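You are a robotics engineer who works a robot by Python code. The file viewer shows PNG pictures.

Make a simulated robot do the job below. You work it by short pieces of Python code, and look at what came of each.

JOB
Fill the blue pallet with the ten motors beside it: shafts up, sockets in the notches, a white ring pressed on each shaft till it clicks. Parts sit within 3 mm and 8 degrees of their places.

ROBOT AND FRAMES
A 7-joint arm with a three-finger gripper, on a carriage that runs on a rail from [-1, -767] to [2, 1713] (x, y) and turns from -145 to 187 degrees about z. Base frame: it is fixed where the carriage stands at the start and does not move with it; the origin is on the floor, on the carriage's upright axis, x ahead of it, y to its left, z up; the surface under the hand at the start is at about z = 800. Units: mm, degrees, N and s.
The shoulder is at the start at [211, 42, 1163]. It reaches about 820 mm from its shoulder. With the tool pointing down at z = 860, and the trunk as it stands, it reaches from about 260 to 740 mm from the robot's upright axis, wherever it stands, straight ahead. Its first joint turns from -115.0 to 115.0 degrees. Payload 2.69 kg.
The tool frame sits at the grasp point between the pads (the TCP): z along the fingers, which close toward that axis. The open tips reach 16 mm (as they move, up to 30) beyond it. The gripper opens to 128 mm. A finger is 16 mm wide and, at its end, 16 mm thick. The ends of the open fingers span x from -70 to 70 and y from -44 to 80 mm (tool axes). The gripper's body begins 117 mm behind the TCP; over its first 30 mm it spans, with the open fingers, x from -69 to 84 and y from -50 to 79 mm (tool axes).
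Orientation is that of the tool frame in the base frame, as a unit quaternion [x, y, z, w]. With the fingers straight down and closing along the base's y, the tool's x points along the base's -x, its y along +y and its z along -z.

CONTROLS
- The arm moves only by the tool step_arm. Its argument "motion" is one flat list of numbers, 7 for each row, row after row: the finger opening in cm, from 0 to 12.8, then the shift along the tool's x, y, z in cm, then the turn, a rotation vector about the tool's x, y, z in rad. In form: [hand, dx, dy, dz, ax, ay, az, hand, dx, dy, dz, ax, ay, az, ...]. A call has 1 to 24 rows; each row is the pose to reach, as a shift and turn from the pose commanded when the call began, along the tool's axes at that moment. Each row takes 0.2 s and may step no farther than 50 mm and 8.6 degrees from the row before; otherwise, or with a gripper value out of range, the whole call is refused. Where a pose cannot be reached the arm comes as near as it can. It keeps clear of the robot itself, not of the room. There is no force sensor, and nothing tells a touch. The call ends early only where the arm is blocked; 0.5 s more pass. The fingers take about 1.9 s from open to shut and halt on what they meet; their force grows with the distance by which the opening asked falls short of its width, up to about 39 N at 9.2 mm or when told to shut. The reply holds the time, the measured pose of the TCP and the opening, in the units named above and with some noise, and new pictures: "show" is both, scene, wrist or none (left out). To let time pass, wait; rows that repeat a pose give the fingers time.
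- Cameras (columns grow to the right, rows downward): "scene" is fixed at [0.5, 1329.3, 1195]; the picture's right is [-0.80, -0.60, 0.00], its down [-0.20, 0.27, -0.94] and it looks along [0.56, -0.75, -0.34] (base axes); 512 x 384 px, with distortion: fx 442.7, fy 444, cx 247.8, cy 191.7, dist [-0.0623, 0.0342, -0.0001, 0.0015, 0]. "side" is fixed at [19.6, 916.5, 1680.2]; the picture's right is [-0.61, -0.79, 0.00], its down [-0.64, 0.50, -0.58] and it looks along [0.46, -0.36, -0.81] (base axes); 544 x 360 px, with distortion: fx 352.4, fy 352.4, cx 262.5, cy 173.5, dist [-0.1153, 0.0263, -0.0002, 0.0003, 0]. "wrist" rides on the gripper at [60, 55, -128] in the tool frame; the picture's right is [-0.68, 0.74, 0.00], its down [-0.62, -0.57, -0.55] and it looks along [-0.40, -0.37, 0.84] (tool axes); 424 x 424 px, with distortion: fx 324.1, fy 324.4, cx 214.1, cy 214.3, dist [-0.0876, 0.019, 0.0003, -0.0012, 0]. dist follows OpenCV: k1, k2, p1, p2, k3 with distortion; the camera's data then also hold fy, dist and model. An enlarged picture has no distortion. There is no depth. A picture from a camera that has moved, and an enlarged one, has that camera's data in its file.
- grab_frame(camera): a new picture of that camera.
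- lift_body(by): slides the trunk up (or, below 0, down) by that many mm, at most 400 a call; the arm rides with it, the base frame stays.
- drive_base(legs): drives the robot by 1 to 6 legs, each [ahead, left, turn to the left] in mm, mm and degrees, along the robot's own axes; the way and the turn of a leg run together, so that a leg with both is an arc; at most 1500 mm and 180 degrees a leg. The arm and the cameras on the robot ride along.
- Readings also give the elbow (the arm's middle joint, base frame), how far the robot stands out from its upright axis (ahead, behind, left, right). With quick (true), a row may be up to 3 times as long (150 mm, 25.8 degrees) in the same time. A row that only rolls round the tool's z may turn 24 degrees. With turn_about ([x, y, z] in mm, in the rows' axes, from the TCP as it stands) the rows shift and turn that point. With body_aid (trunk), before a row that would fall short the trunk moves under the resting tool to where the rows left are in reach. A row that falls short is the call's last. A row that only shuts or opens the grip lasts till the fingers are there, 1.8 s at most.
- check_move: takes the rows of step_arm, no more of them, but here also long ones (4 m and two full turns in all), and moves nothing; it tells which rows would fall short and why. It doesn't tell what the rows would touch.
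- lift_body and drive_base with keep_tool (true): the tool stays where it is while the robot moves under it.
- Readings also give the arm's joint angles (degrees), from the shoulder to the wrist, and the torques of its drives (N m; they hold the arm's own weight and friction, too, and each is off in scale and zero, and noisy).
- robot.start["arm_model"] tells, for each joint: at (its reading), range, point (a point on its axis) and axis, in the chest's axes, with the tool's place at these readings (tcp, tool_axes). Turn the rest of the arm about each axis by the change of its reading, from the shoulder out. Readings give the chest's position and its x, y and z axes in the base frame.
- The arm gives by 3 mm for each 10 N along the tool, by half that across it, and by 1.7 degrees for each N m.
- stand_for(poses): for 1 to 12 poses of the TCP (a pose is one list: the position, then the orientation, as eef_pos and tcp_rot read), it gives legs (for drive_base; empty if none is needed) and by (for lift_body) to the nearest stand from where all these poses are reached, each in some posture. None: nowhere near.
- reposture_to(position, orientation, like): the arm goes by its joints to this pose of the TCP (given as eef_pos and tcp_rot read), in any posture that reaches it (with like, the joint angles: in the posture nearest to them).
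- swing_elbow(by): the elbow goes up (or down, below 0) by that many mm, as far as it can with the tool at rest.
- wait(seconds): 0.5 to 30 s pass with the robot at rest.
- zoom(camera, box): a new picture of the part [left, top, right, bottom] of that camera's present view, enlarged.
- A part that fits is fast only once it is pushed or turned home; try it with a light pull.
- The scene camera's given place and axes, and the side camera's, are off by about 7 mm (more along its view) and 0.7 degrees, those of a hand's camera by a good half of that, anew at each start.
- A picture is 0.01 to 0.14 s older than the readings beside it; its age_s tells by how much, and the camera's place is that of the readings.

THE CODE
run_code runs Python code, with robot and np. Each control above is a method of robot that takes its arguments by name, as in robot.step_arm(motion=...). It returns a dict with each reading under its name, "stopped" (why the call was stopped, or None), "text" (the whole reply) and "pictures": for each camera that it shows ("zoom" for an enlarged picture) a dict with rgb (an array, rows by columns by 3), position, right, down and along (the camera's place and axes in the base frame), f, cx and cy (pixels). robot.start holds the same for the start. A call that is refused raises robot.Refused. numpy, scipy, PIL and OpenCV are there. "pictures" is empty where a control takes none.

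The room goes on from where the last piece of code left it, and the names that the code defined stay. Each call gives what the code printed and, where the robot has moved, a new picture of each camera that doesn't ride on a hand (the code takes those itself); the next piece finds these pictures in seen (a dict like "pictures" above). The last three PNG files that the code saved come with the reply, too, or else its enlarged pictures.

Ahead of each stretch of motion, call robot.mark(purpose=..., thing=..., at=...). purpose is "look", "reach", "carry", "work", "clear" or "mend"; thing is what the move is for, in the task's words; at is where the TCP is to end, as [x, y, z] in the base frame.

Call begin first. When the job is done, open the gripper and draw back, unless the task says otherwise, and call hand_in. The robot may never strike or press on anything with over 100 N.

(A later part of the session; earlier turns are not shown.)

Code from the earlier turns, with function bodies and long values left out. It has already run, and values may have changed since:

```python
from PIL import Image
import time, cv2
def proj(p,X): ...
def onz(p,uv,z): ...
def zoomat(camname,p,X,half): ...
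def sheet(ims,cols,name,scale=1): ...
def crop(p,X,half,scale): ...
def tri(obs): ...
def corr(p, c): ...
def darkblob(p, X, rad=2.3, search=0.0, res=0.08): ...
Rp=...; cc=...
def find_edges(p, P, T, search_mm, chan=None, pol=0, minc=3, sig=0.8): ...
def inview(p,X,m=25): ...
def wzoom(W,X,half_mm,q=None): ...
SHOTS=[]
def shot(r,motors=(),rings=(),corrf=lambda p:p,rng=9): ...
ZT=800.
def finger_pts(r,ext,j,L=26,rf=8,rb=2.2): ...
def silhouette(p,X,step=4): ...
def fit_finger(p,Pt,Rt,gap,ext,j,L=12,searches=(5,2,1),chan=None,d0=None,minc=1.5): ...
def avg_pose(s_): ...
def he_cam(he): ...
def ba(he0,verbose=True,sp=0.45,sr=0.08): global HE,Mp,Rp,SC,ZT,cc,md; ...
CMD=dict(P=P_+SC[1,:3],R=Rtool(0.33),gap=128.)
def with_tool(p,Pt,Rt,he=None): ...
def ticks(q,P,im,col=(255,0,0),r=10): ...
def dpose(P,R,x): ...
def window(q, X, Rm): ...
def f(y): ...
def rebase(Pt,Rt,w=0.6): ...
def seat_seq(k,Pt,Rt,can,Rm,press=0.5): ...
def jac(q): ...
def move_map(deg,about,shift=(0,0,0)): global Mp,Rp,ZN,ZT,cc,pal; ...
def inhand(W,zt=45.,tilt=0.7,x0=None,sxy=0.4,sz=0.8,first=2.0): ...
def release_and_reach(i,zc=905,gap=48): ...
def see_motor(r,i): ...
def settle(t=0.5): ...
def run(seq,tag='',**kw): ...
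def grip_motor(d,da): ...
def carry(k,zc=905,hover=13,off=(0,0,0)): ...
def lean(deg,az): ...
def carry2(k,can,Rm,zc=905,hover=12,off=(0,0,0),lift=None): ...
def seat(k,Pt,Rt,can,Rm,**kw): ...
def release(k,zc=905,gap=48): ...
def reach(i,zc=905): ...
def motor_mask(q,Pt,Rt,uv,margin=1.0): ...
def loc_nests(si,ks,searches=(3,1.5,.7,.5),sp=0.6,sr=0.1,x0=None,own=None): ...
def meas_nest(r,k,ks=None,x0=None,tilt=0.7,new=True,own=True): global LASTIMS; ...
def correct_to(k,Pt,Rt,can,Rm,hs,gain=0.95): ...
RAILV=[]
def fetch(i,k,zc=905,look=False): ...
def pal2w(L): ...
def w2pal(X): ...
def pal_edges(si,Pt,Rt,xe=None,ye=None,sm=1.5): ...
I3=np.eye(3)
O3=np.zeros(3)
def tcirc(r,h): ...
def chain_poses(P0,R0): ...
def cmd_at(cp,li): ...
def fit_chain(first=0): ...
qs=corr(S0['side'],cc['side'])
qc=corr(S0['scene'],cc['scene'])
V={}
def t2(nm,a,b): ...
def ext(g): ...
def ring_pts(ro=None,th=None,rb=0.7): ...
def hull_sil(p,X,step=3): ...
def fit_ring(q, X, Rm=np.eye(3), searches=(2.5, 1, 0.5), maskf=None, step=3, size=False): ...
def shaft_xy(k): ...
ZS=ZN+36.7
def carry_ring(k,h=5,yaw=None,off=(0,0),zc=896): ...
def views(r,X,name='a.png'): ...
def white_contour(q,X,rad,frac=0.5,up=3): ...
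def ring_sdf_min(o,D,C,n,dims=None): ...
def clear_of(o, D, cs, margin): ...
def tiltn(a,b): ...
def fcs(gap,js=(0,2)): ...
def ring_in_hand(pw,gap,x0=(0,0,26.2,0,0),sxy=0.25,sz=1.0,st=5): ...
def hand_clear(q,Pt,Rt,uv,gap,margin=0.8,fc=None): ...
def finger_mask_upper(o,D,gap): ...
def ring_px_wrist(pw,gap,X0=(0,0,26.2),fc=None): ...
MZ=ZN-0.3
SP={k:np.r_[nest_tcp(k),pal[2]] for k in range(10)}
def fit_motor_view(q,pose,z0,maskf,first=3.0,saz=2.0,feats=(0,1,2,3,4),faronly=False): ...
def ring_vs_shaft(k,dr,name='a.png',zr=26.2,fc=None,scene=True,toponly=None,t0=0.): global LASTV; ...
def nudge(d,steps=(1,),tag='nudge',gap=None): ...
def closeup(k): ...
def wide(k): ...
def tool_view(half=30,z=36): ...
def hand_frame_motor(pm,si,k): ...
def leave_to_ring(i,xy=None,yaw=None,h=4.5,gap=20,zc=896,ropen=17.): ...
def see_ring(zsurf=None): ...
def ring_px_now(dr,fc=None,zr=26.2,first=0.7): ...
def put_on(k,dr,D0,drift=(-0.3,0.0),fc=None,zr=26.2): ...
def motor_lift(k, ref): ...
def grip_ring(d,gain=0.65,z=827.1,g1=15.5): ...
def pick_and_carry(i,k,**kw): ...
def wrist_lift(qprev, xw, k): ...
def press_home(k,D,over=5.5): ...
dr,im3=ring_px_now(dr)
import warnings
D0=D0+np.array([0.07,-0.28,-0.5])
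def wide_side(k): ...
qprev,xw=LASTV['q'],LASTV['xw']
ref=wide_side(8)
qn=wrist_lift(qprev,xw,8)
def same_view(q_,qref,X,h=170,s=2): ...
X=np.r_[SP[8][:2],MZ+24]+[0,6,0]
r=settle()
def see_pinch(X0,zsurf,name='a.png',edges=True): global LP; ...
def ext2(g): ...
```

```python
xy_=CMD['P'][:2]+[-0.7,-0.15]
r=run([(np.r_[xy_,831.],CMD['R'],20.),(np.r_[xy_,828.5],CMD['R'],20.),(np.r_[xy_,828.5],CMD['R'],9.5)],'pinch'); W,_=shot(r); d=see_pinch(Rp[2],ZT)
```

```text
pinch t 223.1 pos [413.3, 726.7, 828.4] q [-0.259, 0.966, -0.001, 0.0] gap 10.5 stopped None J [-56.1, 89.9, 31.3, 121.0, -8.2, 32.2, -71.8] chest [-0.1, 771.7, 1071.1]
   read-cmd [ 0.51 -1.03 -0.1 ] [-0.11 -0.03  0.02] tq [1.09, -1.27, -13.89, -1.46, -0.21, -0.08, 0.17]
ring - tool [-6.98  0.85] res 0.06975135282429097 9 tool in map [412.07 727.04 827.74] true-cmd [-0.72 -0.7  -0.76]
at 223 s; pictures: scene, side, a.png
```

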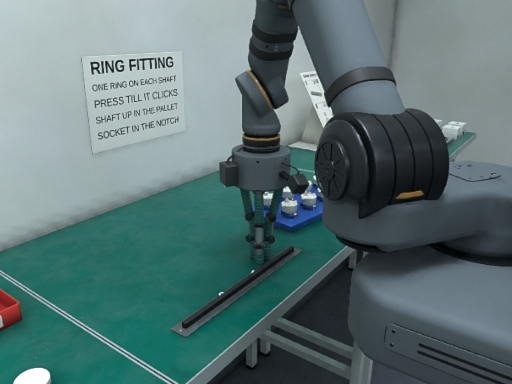

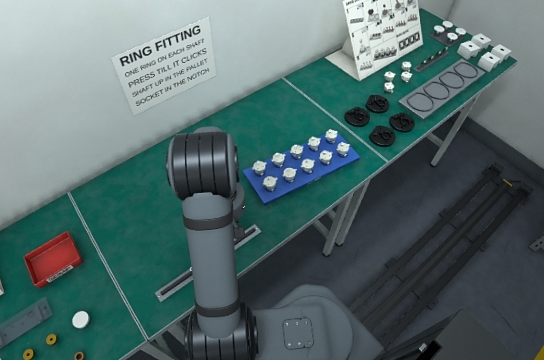

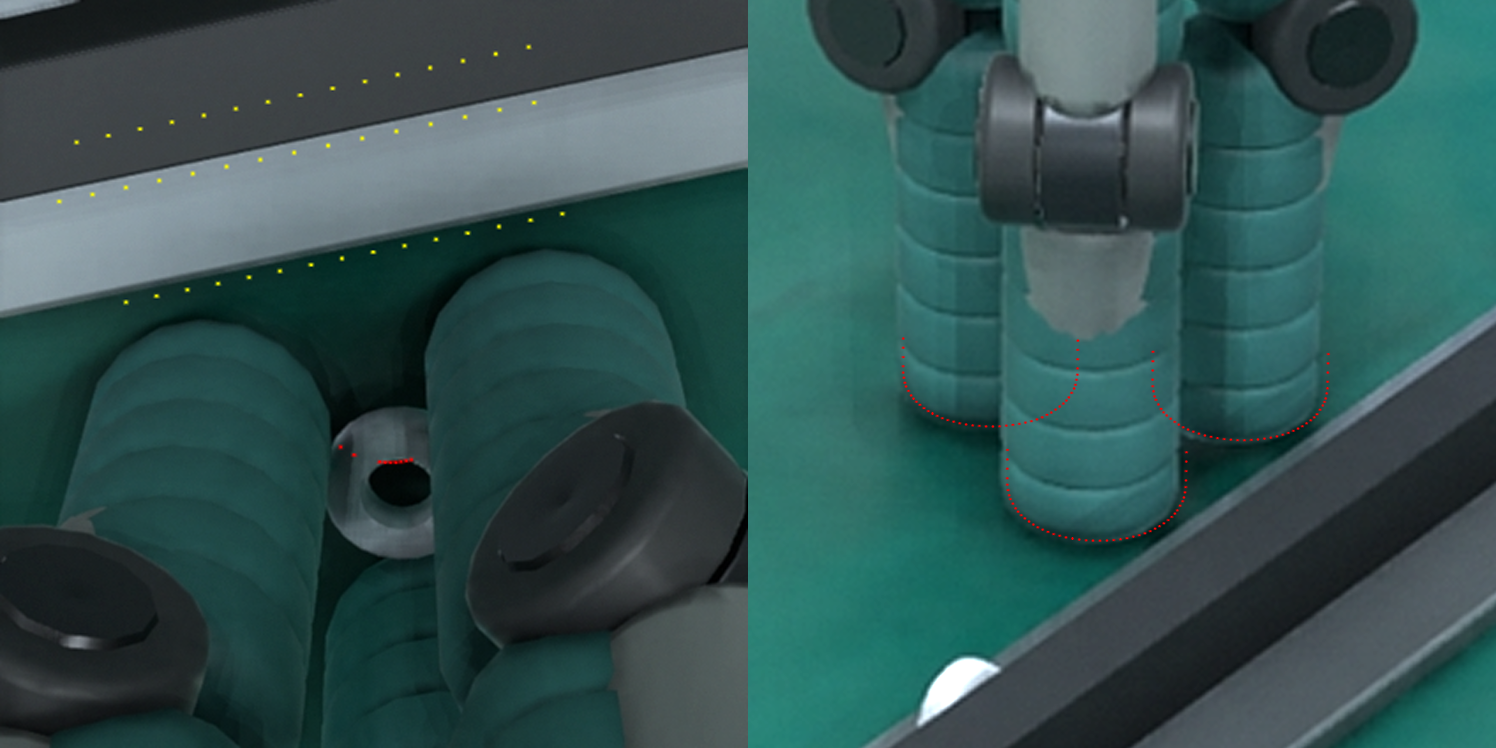

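```python
r=run([(CMD['P'].copy(),CMD['R'],4.)],'grip ring'); W,_=shot(r); assert 9<r['finger_gap']<11
p=wzoom(W,[0,0,26],16,with_tool(W,O3,I3)); dr,im2=ring_px_wrist(p,r['finger_gap'])
r=carry_ring(7,h=3.8,yaw=30); shot(r); dr,im3=ring_px_now(dr); sheet([im2,im3],2,'b.png'); D0=ring_vs_shaft(7,dr,scene=False)
Image.fromarray(wide(7)).save('c.png')
```

```text
grip ring t 223.9 pos [413.3, 726.8, 828.4] q [-0.259, 0.966, -0.001, 0.0] gap 10.1 stopped None J [-56.1, 89.9, 31.3, 121.0, -8.2, 32.2, -71.7] chest [-0.0, 771.7, 1071.1]
   read-cmd [ 0.51 -0.93 -0.1 ] [-0.11 -0.03  0.02] tq [1.38, -1.29, -13.87, -1.62, -0.12, -0.03, 0.12]
ring wrist [ 0.27  0.14 -0.  ] 0.015959442028704262 57 at z=26.2: [-0.31  0.09 26.2 ]
over s7 t 226.6 pos [447.3, 415.3, 884.6] q [-0.259, 0.966, 0.0, 0.0] gap 10.1 stopped None J [-8.8, 67.9, 45.2, 75.6, -19.2, 69.7, -108.1] chest [0.9, 772.1, 1076.0]
   read-cmd [ 0.49 -1.17  0.55] [0.   0.   0.02] tq [1.18, -0.58, -18.36, -2.68, -0.1, -0.11, 0.16]
wait t 227.1 pos [447.3, 415.3, 884.4] q [-0.259, 0.966, -0.001, 0.0] gap 10.1 stopped None J [-8.9, 68.1, 45.1, 75.7, -19.2, 69.5, -108.0] chest [1.0, 771.8, 1076.0]
   read-cmd [ 0.49 -1.17  0.35] [-0.11 -0.03  0.02]
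ring now: shift [ 0.02 -0.04] n [25, 29] res 0.01290266767429196
wrist motor [ 1.16 -0.05 -0.05] ([0, 1, 2, 3], array([-0.1 , -0.1 , -0.  , -0.25, -0.03, -0.05,  0.12, -0.14]), 72) delta(prior z) [-1.13 -0.58  5.5 ]
RING CENTRE - SHAFT TOP [-1.13 -0.58  5.5 ]  gap under ring 4.05 | implied true-cmd [-1.35 -0.83  0.1 ]
at 227 s; pictures: scene, side, b.png, a.png, c.png
```

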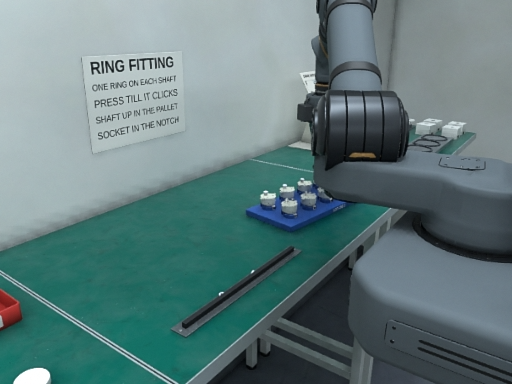

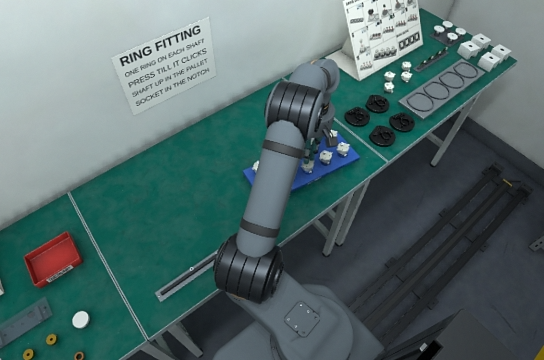

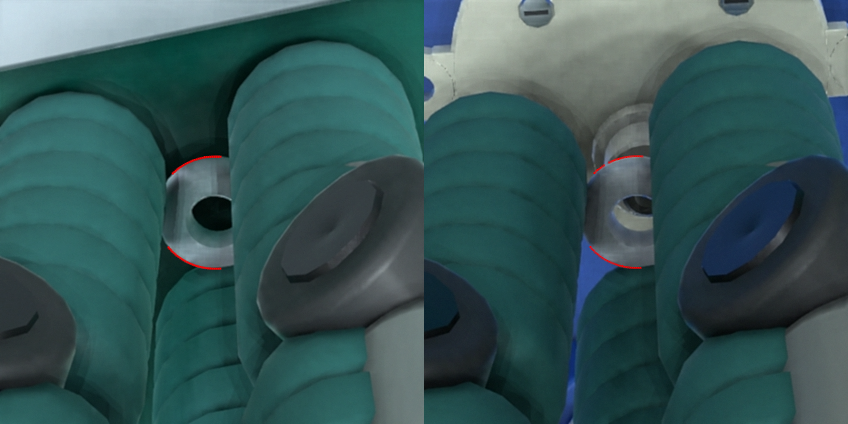

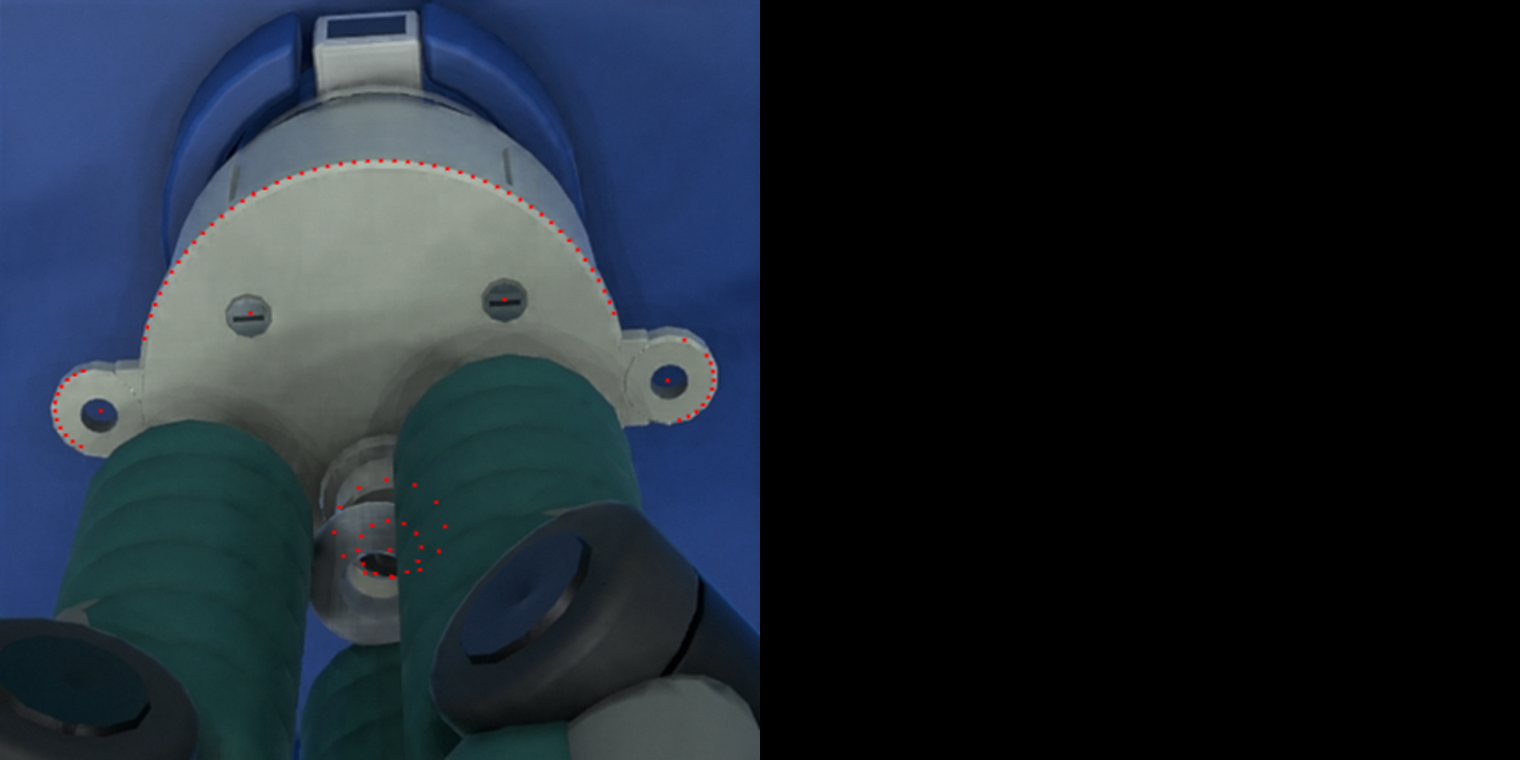

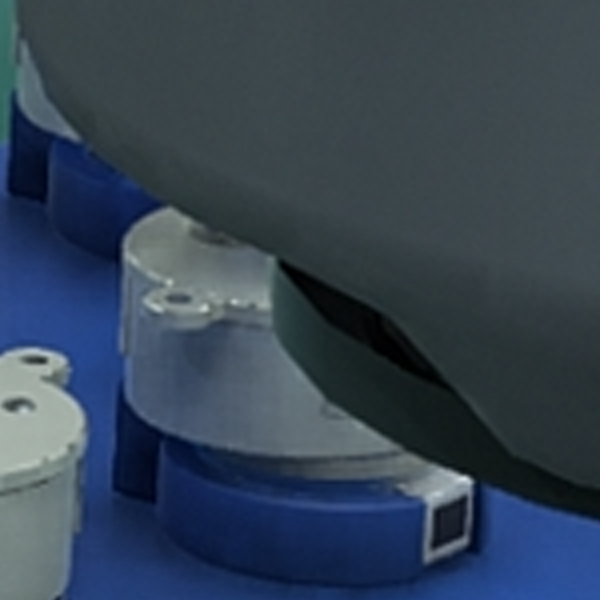

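```python
def put_on_w(k,dr,d,dz):
    robot.mark(purpose='work',thing='white ring',at=[*map(float,CMD['P']+[*d,dz])])
    f0=max(0.05,(-dz-4.0)/-dz); r=nudge([*d,dz],(f0,f0+(1-f0)*0.45,1),'press'); r=settle(); shot(r); D=ring_vs_shaft(k,dr,None,scene=False); print('tq',r['joint torques'])
    return D
def flushness(dr):
    # how far the shaft's mark is from where it shows when the ring is home (mm in the picture plane)
    ct,_=he_cam(HE); X=ct+dr*(26.2-ct[2])/dr[2]; W=SHOTS[-1]['W']; p=wzoom(W,X,10,with_tool(W,O3,I3)); q=with_tool(p,O3,I3); T=X-[0,0,1.5]
    uv=darkblob(q,T,1.5); e=None if uv is None else (onz(q,uv,T[2])[0]-T)[:2]; print('mark offset',e); return e,np.clip(crop(q,X,100,2.25)['rgb']*1.6,0,255).astype(np.uint8)
def press_pull_w(k,dr):
    b0=wide(k); r=nudge([0,0,-5.3],(0.5,1),'press'); ref=wide(k)
    r=nudge([0,0,8.6],(0.7,1),'pull'); r=settle(); print(r['joint torques']); shot(r); e,im=flushness(dr); w=wide(k)
    return e,[im,cv2.resize(ref,(450,450)),cv2.resize(w,(450,450))]
D=put_on_w(7,dr,[1.3,0.35],-6.5); e,im=flushness(dr); ims=[im]
if e is not None and np.linalg.norm(e)<0.45: e,i2=press_pull_w(7,dr); ims+=i2
sheet(ims,4,'a.png')
```

```text
press t 228.0 pos [447.6, 415.9, 878.4] q [-0.259, 0.966, -0.001, 0.0] gap 10.1 stopped None J [-9.0, 68.0, 45.8, 75.6, -18.9, 68.8, -107.6] chest [0.8, 772.0, 1076.0]
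   read-cmd [-0.51 -0.92  0.85] [-0.11 -0.03  0.02] tq [0.99, -0.58, -17.38, -2.36, -0.08, -0.22, 0.08]
wait t 228.5 pos [447.6, 415.4, 877.2] q [-0.259, 0.966, -0.001, 0.0] gap 10.1 stopped None J [-9.0, 68.1, 45.9, 75.7, -18.9, 68.7, -107.6] chest [0.9, 771.9, 1076.0]
   read-cmd [-0.51 -1.42 -0.35] [-0.11 -0.03  0.02]
wrist motor [-0.04 -0.64  1.37] ([0, 3], array([ 0.03, -0.03,  0.04, -0.06]), 74) delta(prior z) [ 0.28 -0.16 -1.79]
RING CENTRE - SHAFT TOP [ 0.28 -0.16 -1.79]  gap under ring -3.24 | implied true-cmd [-1.19 -0.73 -0.69]
tq [1.15, -1.64, -17.95, -2.8, -0.1, -0.06, 0.13]
mark offset [-0.11  0.28]
press t 229.2 pos [447.6, 415.5, 876.8] q [-0.26, 0.966, -0.003, 0.0] gap 10.1 stopped None J [-9.2, 68.2, 46.0, 75.8, -18.7, 68.2, -107.4] chest [-1.2, 773.1, 1074.9]
   read-cmd [-0.51 -1.32  4.55] [-0.33 -0.09  0.13] tq [1.15, -1.04, -11.9, -1.18, -0.08, -0.53, 0.2]
pull t 230.2 pos [448.5, 416.8, 880.1] q [-0.259, 0.966, -0.001, 0.0] gap 10.1 stopped None J [-8.8, 67.8, 45.4, 75.9, -19.0, 69.0, -107.6] chest [2.7, 771.7, 1075.4]
   read-cmd [ 0.39 -0.02 -0.75] [-0.11 -0.03  0.02] tq [1.34, -1.48, -18.77, -2.74, -0.17, 0.1, 0.08]
wait t 230.8 pos [448.5, 416.9, 880.0] q [-0.259, 0.966, -0.001, 0.0] gap 10.1 stopped None J [-8.8, 67.8, 45.4, 75.9, -19.0, 69.0, -107.7] chest [2.7, 771.7, 1075.5]
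   read-cmd [ 0.39  0.08 -0.85] [-0.11 -0.03  0.02]
[1.23, -1.33, -18.49, -2.81, -0.11, -0.01, 0.11]
mark offset [-0.19  0.22]
at 231 s; pictures: scene, side, a.png
```

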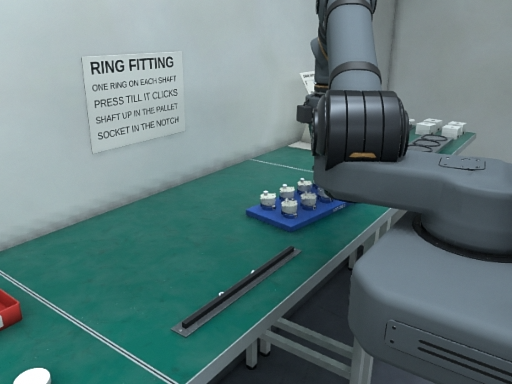

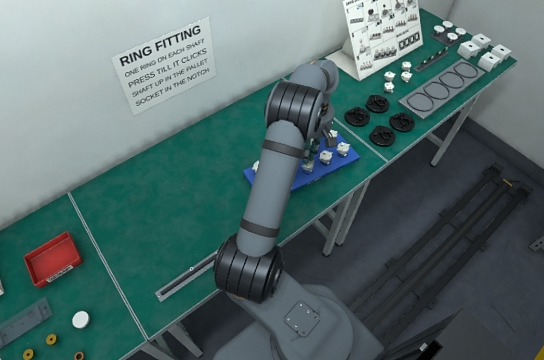

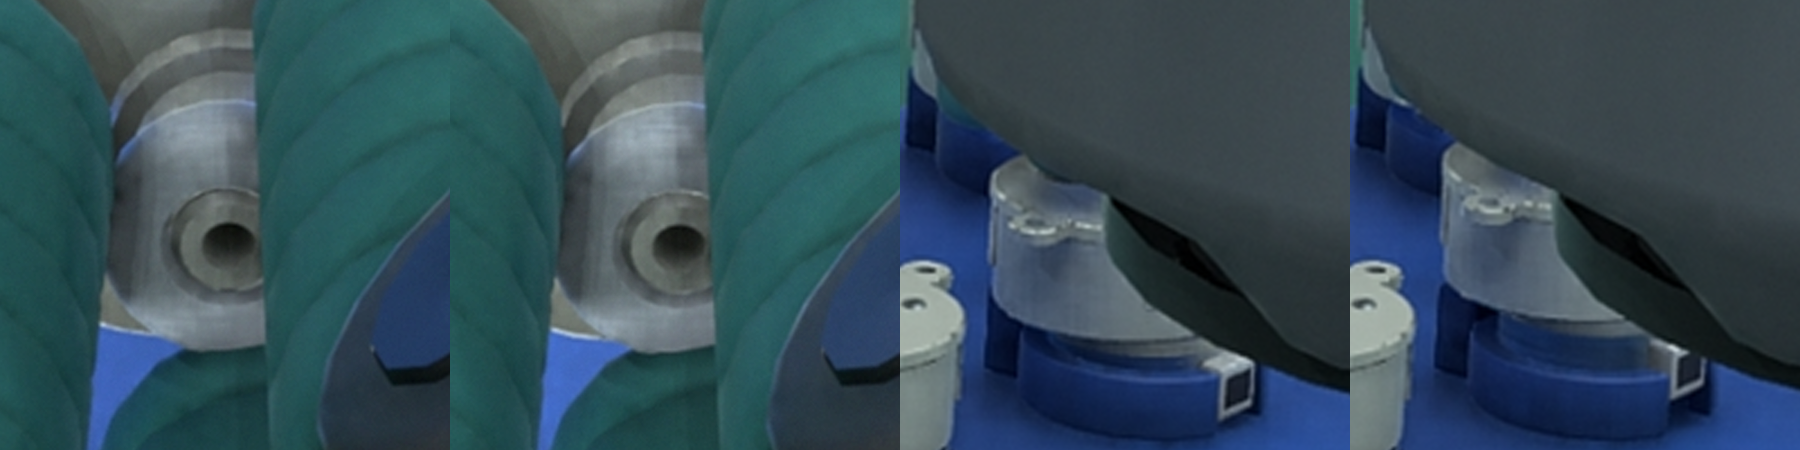

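```python
r=nudge([0,0,-3.1],(1,),'press')
print('A',onz(V[863,'side'],(200,208),803.9), onz(V[863,'w'],(276,253),803.9))
print('B top',tri([(V[784,'side'],(205,712-480)),(V[784,'scene'],(700-480,640-480))]), onz(V[784,'w'],(1198-960,708-480),807.4))
A=[]
for si_,T_ in RAILV[2:]:
    Pt,Rt=avg_pose(SHOTS[si_])
    for X in([390,863,804],[386,784,808]):
        for p in T_:
            q=with_tool(p,Pt,Rt)
            if inview(q,X,10):
                q=crop(q,X,60,3.5); im=q['rgb'].copy(); ticks(q,np.array([[x,y,z] for x,z in((395.3,802.2),(384.4,811.2),(376.4,811.2)) for y in X[1]+np.arange(-10,11,2)]),im,(255,255,0),r=10); A.append(im); V[si_,X[1]]=q; break
sheet(A,4,'a.png')
```

```text
press t 231.3 pos [447.6, 415.8, 877.5] q [-0.259, 0.966, -0.001, 0.0] gap 10.1 stopped None J [-8.9, 68.0, 45.8, 75.9, -18.8, 68.5, -107.5] chest [2.7, 771.7, 1075.5]
   read-cmd [-0.51 -1.02 -0.25] [-0.11 -0.03  0.02] tq [1.16, -1.05, -18.54, -2.68, -0.15, 0.02, 0.14]
A [[390.95 863.79 803.9 ]] [[390.28 864.22 803.9 ]]
B top [385.48 786.45 811.82] [[385.43 785.84 807.4 ]]
at 231 s; pictures: scene, side, a.png
```

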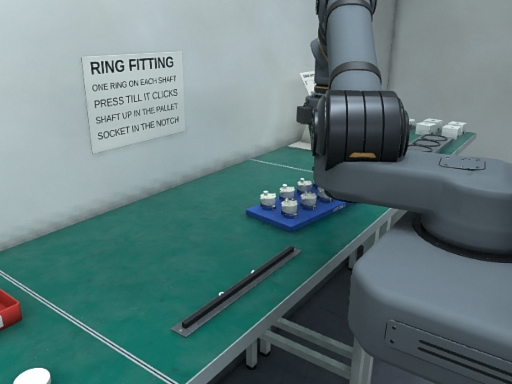

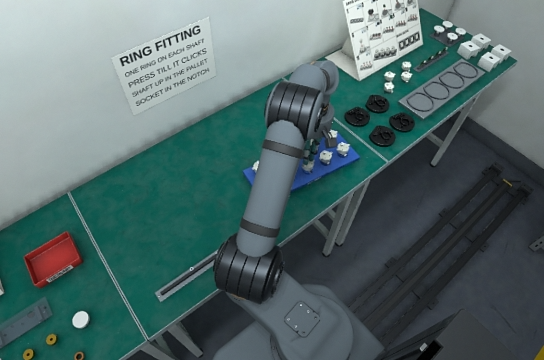

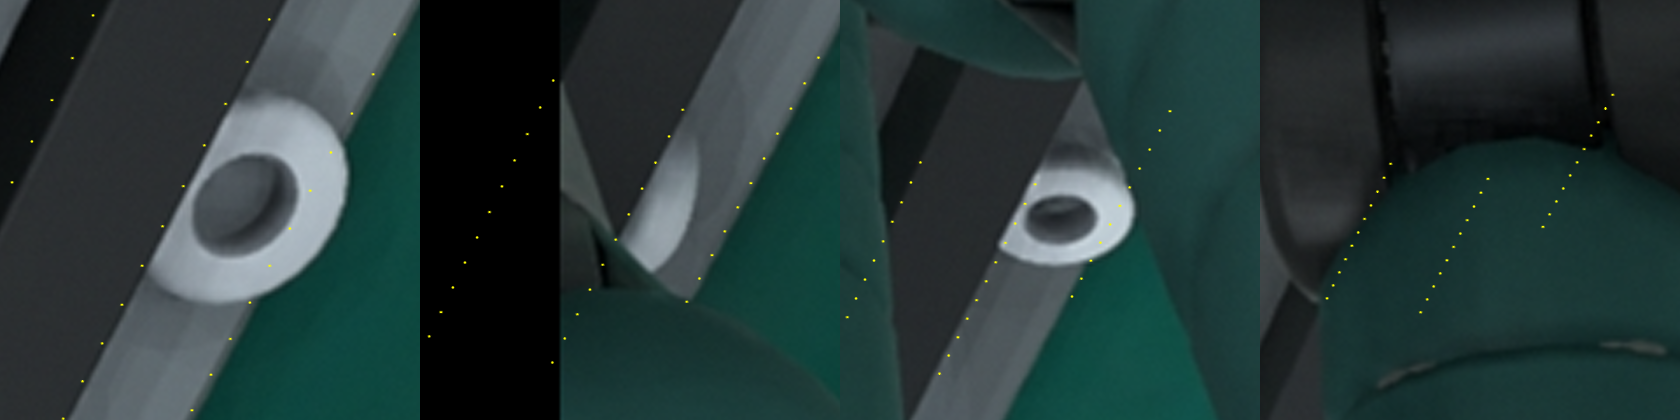

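```python
RA=np.array([390.6,864.0])
r=leave_to_ring('A',xy=np.array([393.3+8.75,RA[1]]),yaw=30,h=14.5,gap=19); r=settle(); W,_=shot(r)
def see_rail(X0,zs=802.2,name='a.png',ring=True):
    # tool position against the bar (wrist camera), height from the fingers in the scene camera
    global LP
    W=SHOTS[-1]['W']; Pt,Rt=avg_pose(SHOTS[-1]); Pt=Pt+[-0.3,0.2,-0.4]; gap=SHOTS[-1]['r']['finger_gap']; X=np.r_[X0,zs+1.45]
    p=wzoom(W,X+[2,0,3],26,with_tool(W,Pt,Rt)); ps=corr(zoomat('scene',qc,X+[5,0,8],42.7),cc['scene']); q2=crop(ps,X+[5,0,8],110,3.4)
    ys=np.arange(-24,24.1,1.5)+X0[1]; Xr=None
    for it,sm in enumerate((2.5,1.2,0.7)):
        q=with_tool(p,Pt,Rt); dx=[]
        for x,z,pol in((384.4,811.2,0),(376.4,802.2,0)):
            P=np.array([[x,y,z] for y in ys]); m=hand_clear(q,Pt,Rt,proj(q,P),gap+0.9,1.5)&(np.abs(ys-X0[1])>7)
            if m.sum()>3:
                idx,e,n,sc=find_edges(q,P[m],np.tile([0,1.,0],(m.sum(),1)),sm,minc=3,chan=(1,0,0))
                if len(idx)>3: dx.append(np.median(onz(q,e,z)[:,0])-x)
        if dx: Pt=Pt-[np.mean(dx),0,0]
        q=with_tool(p,Pt,Rt); dzs=[]
        for j in(0,1,2):
            try:
                u_,tip,dd,_,rs=fit_finger(q2,Pt,Rt,gap,ext2(gap),j,L=2.5,searches=(1.5,.8),minc=0.4,chan=(.3,.4,.3))
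                if rs<0.12: dzs.append(-dd[1])
            except Exception as ex: pass
        if it==1: print('bar dx',dx,'finger dz',dzs)
    q=with_tool(p,Pt,Rt); im=np.clip(p['rgb']*1.2,0,255).astype(np.uint8)
    if ring:
        def mk(u):
            Xb=onz(q,u,811.2); return hand_clear(q,Pt,Rt,u,gap+0.9,0.6)&(Xb[:,0]>385)
        uv,pts,d,res=fit_ring(q,X,searches=(2.5,1.2,.7,.4),maskf=mk); Xr=onz(q,uv,zs+1.45)[0]; ticks(q,pts,im,r=7); print('ring',Xr,'ring - tool',(Xr-Pt)[:2],'res',res,len(pts))
    ticks(q,np.array([[x,y,z] for x,z in((395.3,802.2),(376.4,802.2),(384.4,811.2)) for y in ys[::2]]),im,(255,255,0),r=8)
    im2=np.clip(q2['rgb']*1.3,0,255).astype(np.uint8)
    for j in range(3): ticks(q2,silhouette(q2,finger_pts(gap/2+8,ext2(gap),j,6)@Rt.T+Pt,8)[0],im2,r=10)
    sheet([cv2.resize(im,(748,748),interpolation=cv2.INTER_CUBIC),im2],2,name); LP=dict(q=q,q2=q2,Pt=Pt,Rt=Rt,Xr=Xr)
    print('tool',Pt,'true-cmd',Pt-CMD['P'],'rear fingers x %.2f'%(Pt[0]-(gap/2+8)/2),'tips z %.2f'%(Pt[2]-ext2(gap))); return Pt,Xr
Pt,Xr=see_rail(RA)
```

```text
open t 231.8 pos [447.6, 415.8, 877.6] q [-0.259, 0.966, -0.001, 0.0] gap 19.3 stopped None J [-8.9, 68.0, 45.8, 75.9, -18.8, 68.5, -107.5] chest [2.7, 771.7, 1075.5]
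   read-cmd [-0.51 -1.02 -0.15] [-0.11 -0.03  0.02] tq [1.38, -1.31, -18.47, -2.86, -0.14, 0.0, 0.13]
around rA t 235.1 pos [403.3, 864.7, 843.3] q [-0.259, 0.966, -0.001, -0.001] gap 19.3 stopped None J [-72.7, 84.1, 27.0, 124.6, -8.4, 32.9, -49.4] chest [0.1, 771.9, 1071.5]
   read-cmd [1.25 0.7  0.41] [-0.14  0.08  0.02] tq [1.63, -0.6, -12.84, -1.54, -0.04, -0.11, 0.08]
wait t 235.6 pos [402.5, 863.7, 843.2] q [-0.259, 0.966, -0.001, 0.0] gap 19.3 stopped None J [-72.7, 84.2, 27.0, 124.7, -8.4, 32.8, -49.6] chest [0.1, 771.8, 1071.5]
   read-cmd [ 0.45 -0.3   0.31] [-0.11 -0.03  0.02]
bar dx [np.float64(-0.14647148889855544), np.float64(0.1574247844873753)] finger dz [np.float64(0.6460081020674169), np.float64(-0.2185443226692361)]
ring [390.43 863.43 803.65] ring - tool [-12.4   -0.41] res 0.020119140834121266 53
tool [402.83 863.84 843.04] true-cmd [ 0.78 -0.16  0.15] rear fingers x 394.01 tips z 814.32
at 236 s; pictures: scene, side, a.png
```

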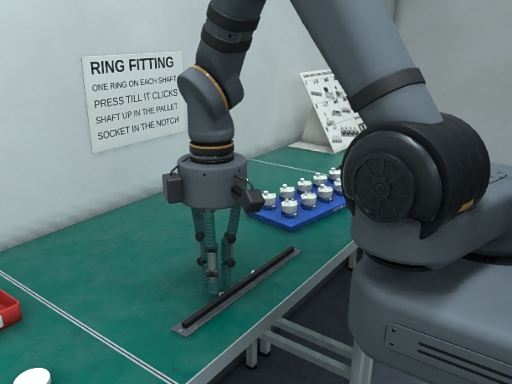

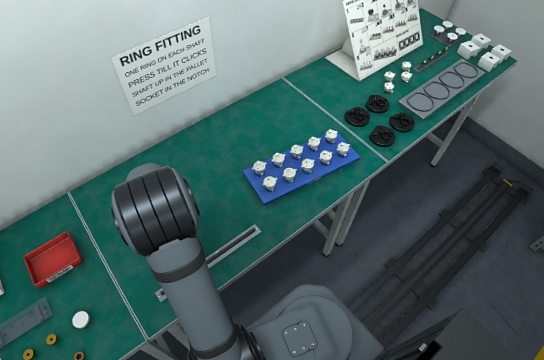

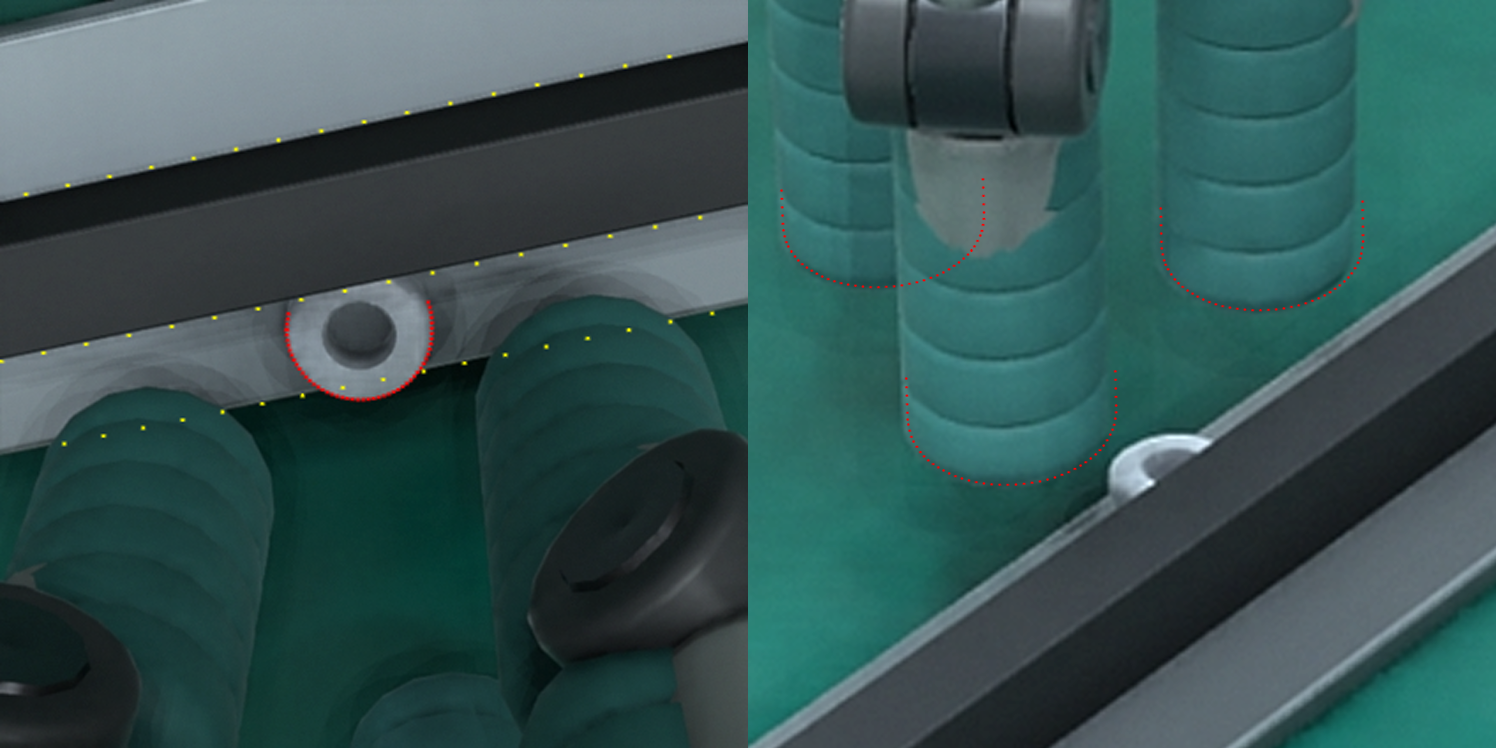

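```python
P0=CMD['P'].copy(); R_=CMD['R']
seq=[(np.r_[P0[0]-0.9,P0[1]-0.3,838.],R_,19.),(np.r_[P0[0]-1.4,P0[1]-0.3,833.],R_,19.),(np.r_[P0[0]-2.0,P0[1]-0.3,830.6],R_,19.),(np.r_[P0[0]-2.9,P0[1]-0.3,830.3],R_,15.5),(np.r_[P0[0]-2.9,P0[1]-0.3,830.3],R_,10.5)]
robot.mark(purpose='reach',thing='white ring',at=[*map(float,seq[-1][0])])
r=run(seq,'pinch'); W,_=shot(r); Pt,Xr=see_rail(RA)
```

```text
pinch t 237.5 pos [399.9, 862.6, 830.1] q [-0.258, 0.966, 0.0, 0.004] gap 13.1 stopped None J [-73.4, 85.2, 28.8, 125.9, -7.2, 28.9, -49.0] chest [-0.1, 771.8, 1071.5]
   read-cmd [ 0.75 -1.1  -0.2 ] [ 0.12 -0.44 -0.09] tq [1.4, -0.89, -10.87, -0.62, -0.3, 0.35, 0.1]
bar dx [np.float64(-0.2115186219477323), np.float64(0.21399774523473525)] finger dz []
ring [389.54 863.17 803.65] ring - tool [-10.35  -0.08] res 0.01920663563086378 22
tool [399.89 863.25 829.9 ] true-cmd [ 0.74 -0.45 -0.4 ] rear fingers x 392.61 tips z 801.91
at 238 s; pictures: scene, side, a.png
```

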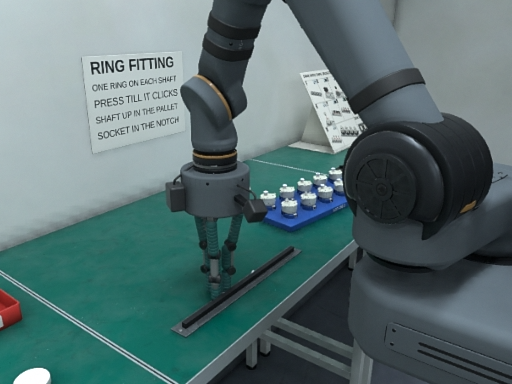

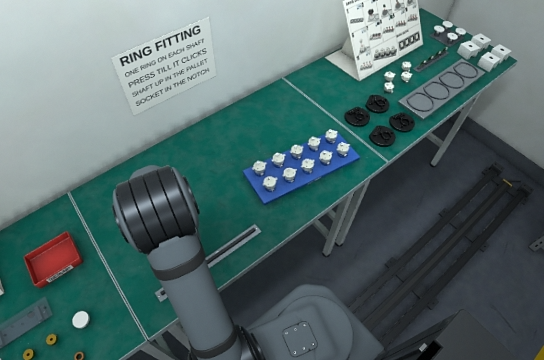

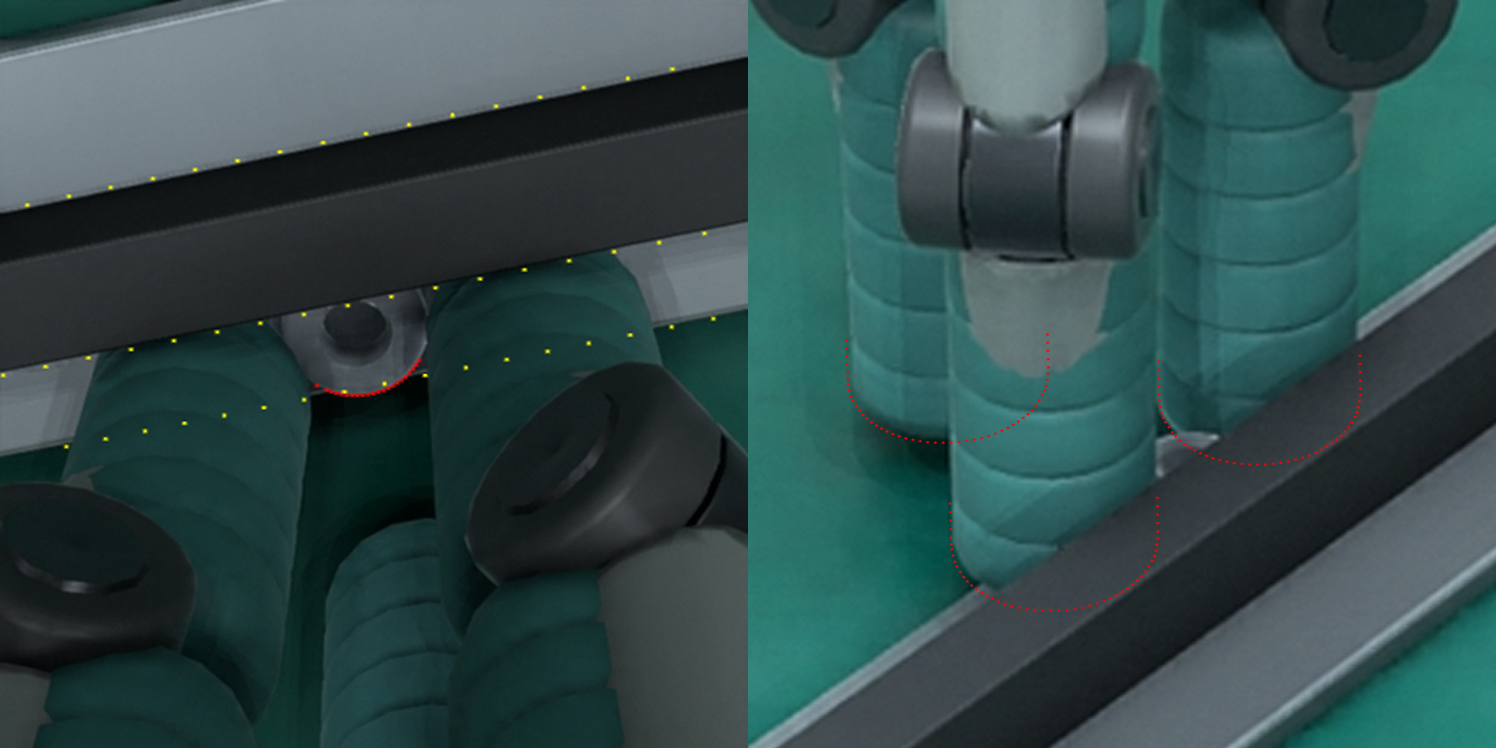

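```python
P0=CMD['P'].copy()
seq=[(P0+[dx,0,dz],R_,10.5) for dx,dz in((6,0.9),(17,0.9),(26,0.0))]
robot.mark(purpose='work',thing='white ring',at=[*map(float,seq[-1][0])])
r=run(seq,'drag'); W,_=shot(r); Pt,Xr=see_rail(RA+[12,0],ring=False)
```

```text
drag t 238.5 pos [426.3, 863.7, 830.6] q [-0.258, 0.966, -0.001, 0.001] gap 13.1 stopped None J [-70.6, 81.3, 31.2, 121.0, -8.2, 32.1, -48.5] chest [0.1, 771.8, 1071.5]
   read-cmd [1.15 0.   0.3 ] [-0.08 -0.14 -0.09] tq [1.0, -0.72, -14.14, -1.36, -0.07, -0.08, 0.08]
bar dx [np.float64(0.0006916882671248459), np.float64(0.28197547293575553)] finger dz [np.float64(0.45321929122099247)]
tool [425.09 863.44 829.49] true-cmd [-0.06 -0.26 -0.81] rear fingers x 417.82 tips z 801.51
at 239 s; pictures: scene, side, a.png
```

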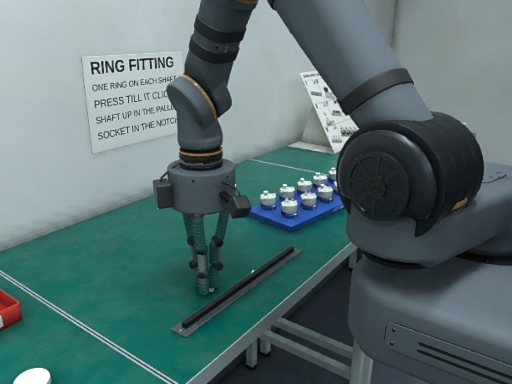

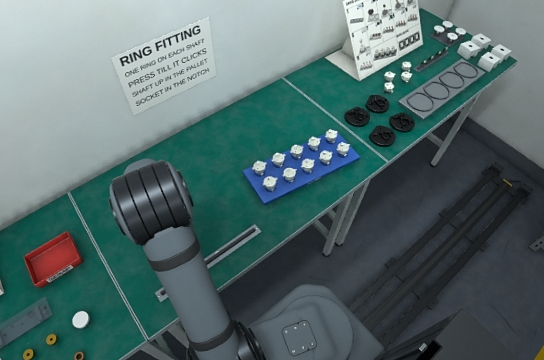

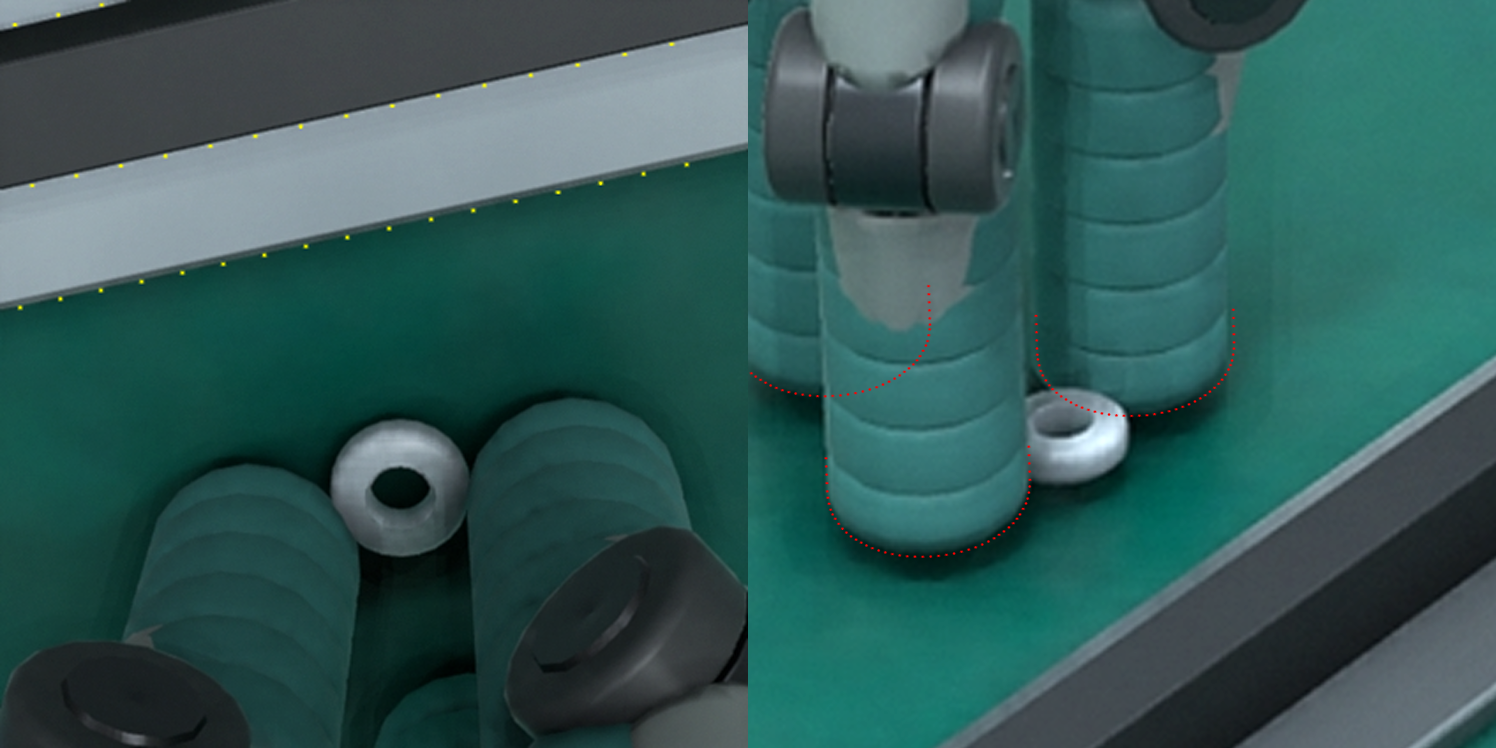

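```python
import inspect
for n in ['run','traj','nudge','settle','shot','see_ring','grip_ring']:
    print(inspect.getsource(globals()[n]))
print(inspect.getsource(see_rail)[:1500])
d=see_pinch([415.2,863.6],ZT+2.3)
```

```text
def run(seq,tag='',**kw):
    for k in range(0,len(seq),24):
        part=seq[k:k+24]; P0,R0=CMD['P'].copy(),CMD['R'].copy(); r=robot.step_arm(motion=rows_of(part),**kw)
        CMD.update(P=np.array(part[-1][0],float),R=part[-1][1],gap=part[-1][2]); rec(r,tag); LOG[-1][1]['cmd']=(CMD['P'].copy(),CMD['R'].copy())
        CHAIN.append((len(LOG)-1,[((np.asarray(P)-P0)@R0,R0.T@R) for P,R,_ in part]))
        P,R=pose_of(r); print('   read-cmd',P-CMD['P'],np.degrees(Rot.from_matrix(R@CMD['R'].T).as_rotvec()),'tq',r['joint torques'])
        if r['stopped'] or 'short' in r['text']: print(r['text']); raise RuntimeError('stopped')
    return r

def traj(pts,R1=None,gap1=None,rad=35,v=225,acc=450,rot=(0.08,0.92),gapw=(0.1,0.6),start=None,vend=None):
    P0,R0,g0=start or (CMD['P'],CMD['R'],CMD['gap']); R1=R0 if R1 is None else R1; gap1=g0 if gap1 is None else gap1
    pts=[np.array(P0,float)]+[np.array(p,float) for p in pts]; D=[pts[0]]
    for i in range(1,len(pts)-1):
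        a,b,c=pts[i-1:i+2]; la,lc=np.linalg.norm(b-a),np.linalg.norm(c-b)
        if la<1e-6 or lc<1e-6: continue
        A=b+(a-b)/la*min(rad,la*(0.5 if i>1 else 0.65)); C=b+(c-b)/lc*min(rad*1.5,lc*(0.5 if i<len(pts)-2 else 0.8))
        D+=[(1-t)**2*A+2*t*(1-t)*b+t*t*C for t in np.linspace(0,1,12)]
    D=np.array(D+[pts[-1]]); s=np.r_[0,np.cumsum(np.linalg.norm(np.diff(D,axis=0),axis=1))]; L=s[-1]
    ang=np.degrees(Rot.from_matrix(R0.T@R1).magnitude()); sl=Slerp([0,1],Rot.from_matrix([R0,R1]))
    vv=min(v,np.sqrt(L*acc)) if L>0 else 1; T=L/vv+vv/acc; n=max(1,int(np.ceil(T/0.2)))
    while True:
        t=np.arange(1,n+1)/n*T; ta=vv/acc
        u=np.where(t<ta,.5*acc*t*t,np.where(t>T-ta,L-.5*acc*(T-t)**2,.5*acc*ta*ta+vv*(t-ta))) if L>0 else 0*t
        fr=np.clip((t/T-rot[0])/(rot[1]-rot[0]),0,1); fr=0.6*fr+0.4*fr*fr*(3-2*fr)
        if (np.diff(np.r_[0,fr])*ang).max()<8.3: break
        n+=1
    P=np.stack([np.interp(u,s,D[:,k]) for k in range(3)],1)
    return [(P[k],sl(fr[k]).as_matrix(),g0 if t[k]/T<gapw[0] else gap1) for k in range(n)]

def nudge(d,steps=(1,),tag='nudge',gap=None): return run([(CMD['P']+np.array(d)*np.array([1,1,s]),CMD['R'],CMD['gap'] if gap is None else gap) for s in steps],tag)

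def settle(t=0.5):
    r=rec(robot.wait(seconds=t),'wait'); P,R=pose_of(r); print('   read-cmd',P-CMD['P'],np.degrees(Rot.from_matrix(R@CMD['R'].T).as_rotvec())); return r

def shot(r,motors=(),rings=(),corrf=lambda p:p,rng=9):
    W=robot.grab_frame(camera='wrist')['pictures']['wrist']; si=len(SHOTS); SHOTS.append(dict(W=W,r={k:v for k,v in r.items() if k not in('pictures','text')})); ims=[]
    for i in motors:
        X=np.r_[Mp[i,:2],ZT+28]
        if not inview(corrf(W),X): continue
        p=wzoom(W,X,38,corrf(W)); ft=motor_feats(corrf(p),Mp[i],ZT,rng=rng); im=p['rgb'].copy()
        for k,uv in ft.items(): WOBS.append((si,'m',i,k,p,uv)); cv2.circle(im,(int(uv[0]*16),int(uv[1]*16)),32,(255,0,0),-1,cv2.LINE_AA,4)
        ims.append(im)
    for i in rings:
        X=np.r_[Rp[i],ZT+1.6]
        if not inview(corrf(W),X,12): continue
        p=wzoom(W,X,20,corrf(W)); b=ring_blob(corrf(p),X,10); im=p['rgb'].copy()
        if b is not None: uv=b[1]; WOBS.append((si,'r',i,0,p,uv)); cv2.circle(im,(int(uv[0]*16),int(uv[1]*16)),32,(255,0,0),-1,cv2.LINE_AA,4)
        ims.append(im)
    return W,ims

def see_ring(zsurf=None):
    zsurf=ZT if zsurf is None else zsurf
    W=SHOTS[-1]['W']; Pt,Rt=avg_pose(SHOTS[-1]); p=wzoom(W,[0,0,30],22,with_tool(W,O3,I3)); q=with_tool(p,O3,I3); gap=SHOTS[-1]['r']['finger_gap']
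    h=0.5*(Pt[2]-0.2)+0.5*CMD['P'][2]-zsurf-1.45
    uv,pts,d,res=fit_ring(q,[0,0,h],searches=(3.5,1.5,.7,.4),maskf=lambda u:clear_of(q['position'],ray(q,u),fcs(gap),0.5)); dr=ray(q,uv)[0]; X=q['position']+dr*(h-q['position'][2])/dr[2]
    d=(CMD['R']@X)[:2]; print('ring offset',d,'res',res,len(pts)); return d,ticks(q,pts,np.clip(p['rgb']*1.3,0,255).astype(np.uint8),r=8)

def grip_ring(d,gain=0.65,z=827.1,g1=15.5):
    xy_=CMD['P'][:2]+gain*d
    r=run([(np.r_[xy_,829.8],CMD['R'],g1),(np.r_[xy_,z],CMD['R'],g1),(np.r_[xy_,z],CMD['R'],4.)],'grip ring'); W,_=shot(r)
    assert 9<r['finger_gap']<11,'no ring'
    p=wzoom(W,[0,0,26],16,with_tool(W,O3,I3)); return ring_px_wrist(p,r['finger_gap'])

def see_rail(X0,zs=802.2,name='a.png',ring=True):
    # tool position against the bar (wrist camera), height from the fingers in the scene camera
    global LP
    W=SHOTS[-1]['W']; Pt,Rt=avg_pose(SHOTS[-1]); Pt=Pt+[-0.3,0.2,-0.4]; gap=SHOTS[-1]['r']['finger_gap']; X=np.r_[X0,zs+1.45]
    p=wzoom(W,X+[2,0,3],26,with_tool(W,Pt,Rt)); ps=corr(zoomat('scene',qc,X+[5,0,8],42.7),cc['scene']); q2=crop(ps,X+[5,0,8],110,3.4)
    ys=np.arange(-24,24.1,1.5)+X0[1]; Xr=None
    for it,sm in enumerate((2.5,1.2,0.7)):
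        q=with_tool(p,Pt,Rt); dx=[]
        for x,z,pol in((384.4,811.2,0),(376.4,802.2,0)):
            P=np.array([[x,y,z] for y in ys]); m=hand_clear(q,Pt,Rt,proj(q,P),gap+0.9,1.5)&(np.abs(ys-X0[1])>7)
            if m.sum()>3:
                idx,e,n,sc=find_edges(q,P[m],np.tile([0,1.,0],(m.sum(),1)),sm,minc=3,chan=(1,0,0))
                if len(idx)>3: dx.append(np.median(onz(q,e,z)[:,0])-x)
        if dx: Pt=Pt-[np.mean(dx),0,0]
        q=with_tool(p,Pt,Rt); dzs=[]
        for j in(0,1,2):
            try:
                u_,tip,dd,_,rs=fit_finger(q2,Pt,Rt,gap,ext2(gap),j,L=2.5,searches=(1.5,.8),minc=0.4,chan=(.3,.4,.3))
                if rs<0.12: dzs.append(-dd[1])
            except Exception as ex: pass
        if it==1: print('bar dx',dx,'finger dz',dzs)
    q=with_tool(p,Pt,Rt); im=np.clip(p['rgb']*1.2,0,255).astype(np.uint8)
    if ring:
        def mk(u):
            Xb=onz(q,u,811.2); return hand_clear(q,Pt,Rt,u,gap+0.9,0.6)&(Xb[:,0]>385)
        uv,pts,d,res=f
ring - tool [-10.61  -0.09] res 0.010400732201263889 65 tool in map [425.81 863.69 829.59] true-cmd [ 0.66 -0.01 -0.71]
at 239 s; pictures: a.png
```

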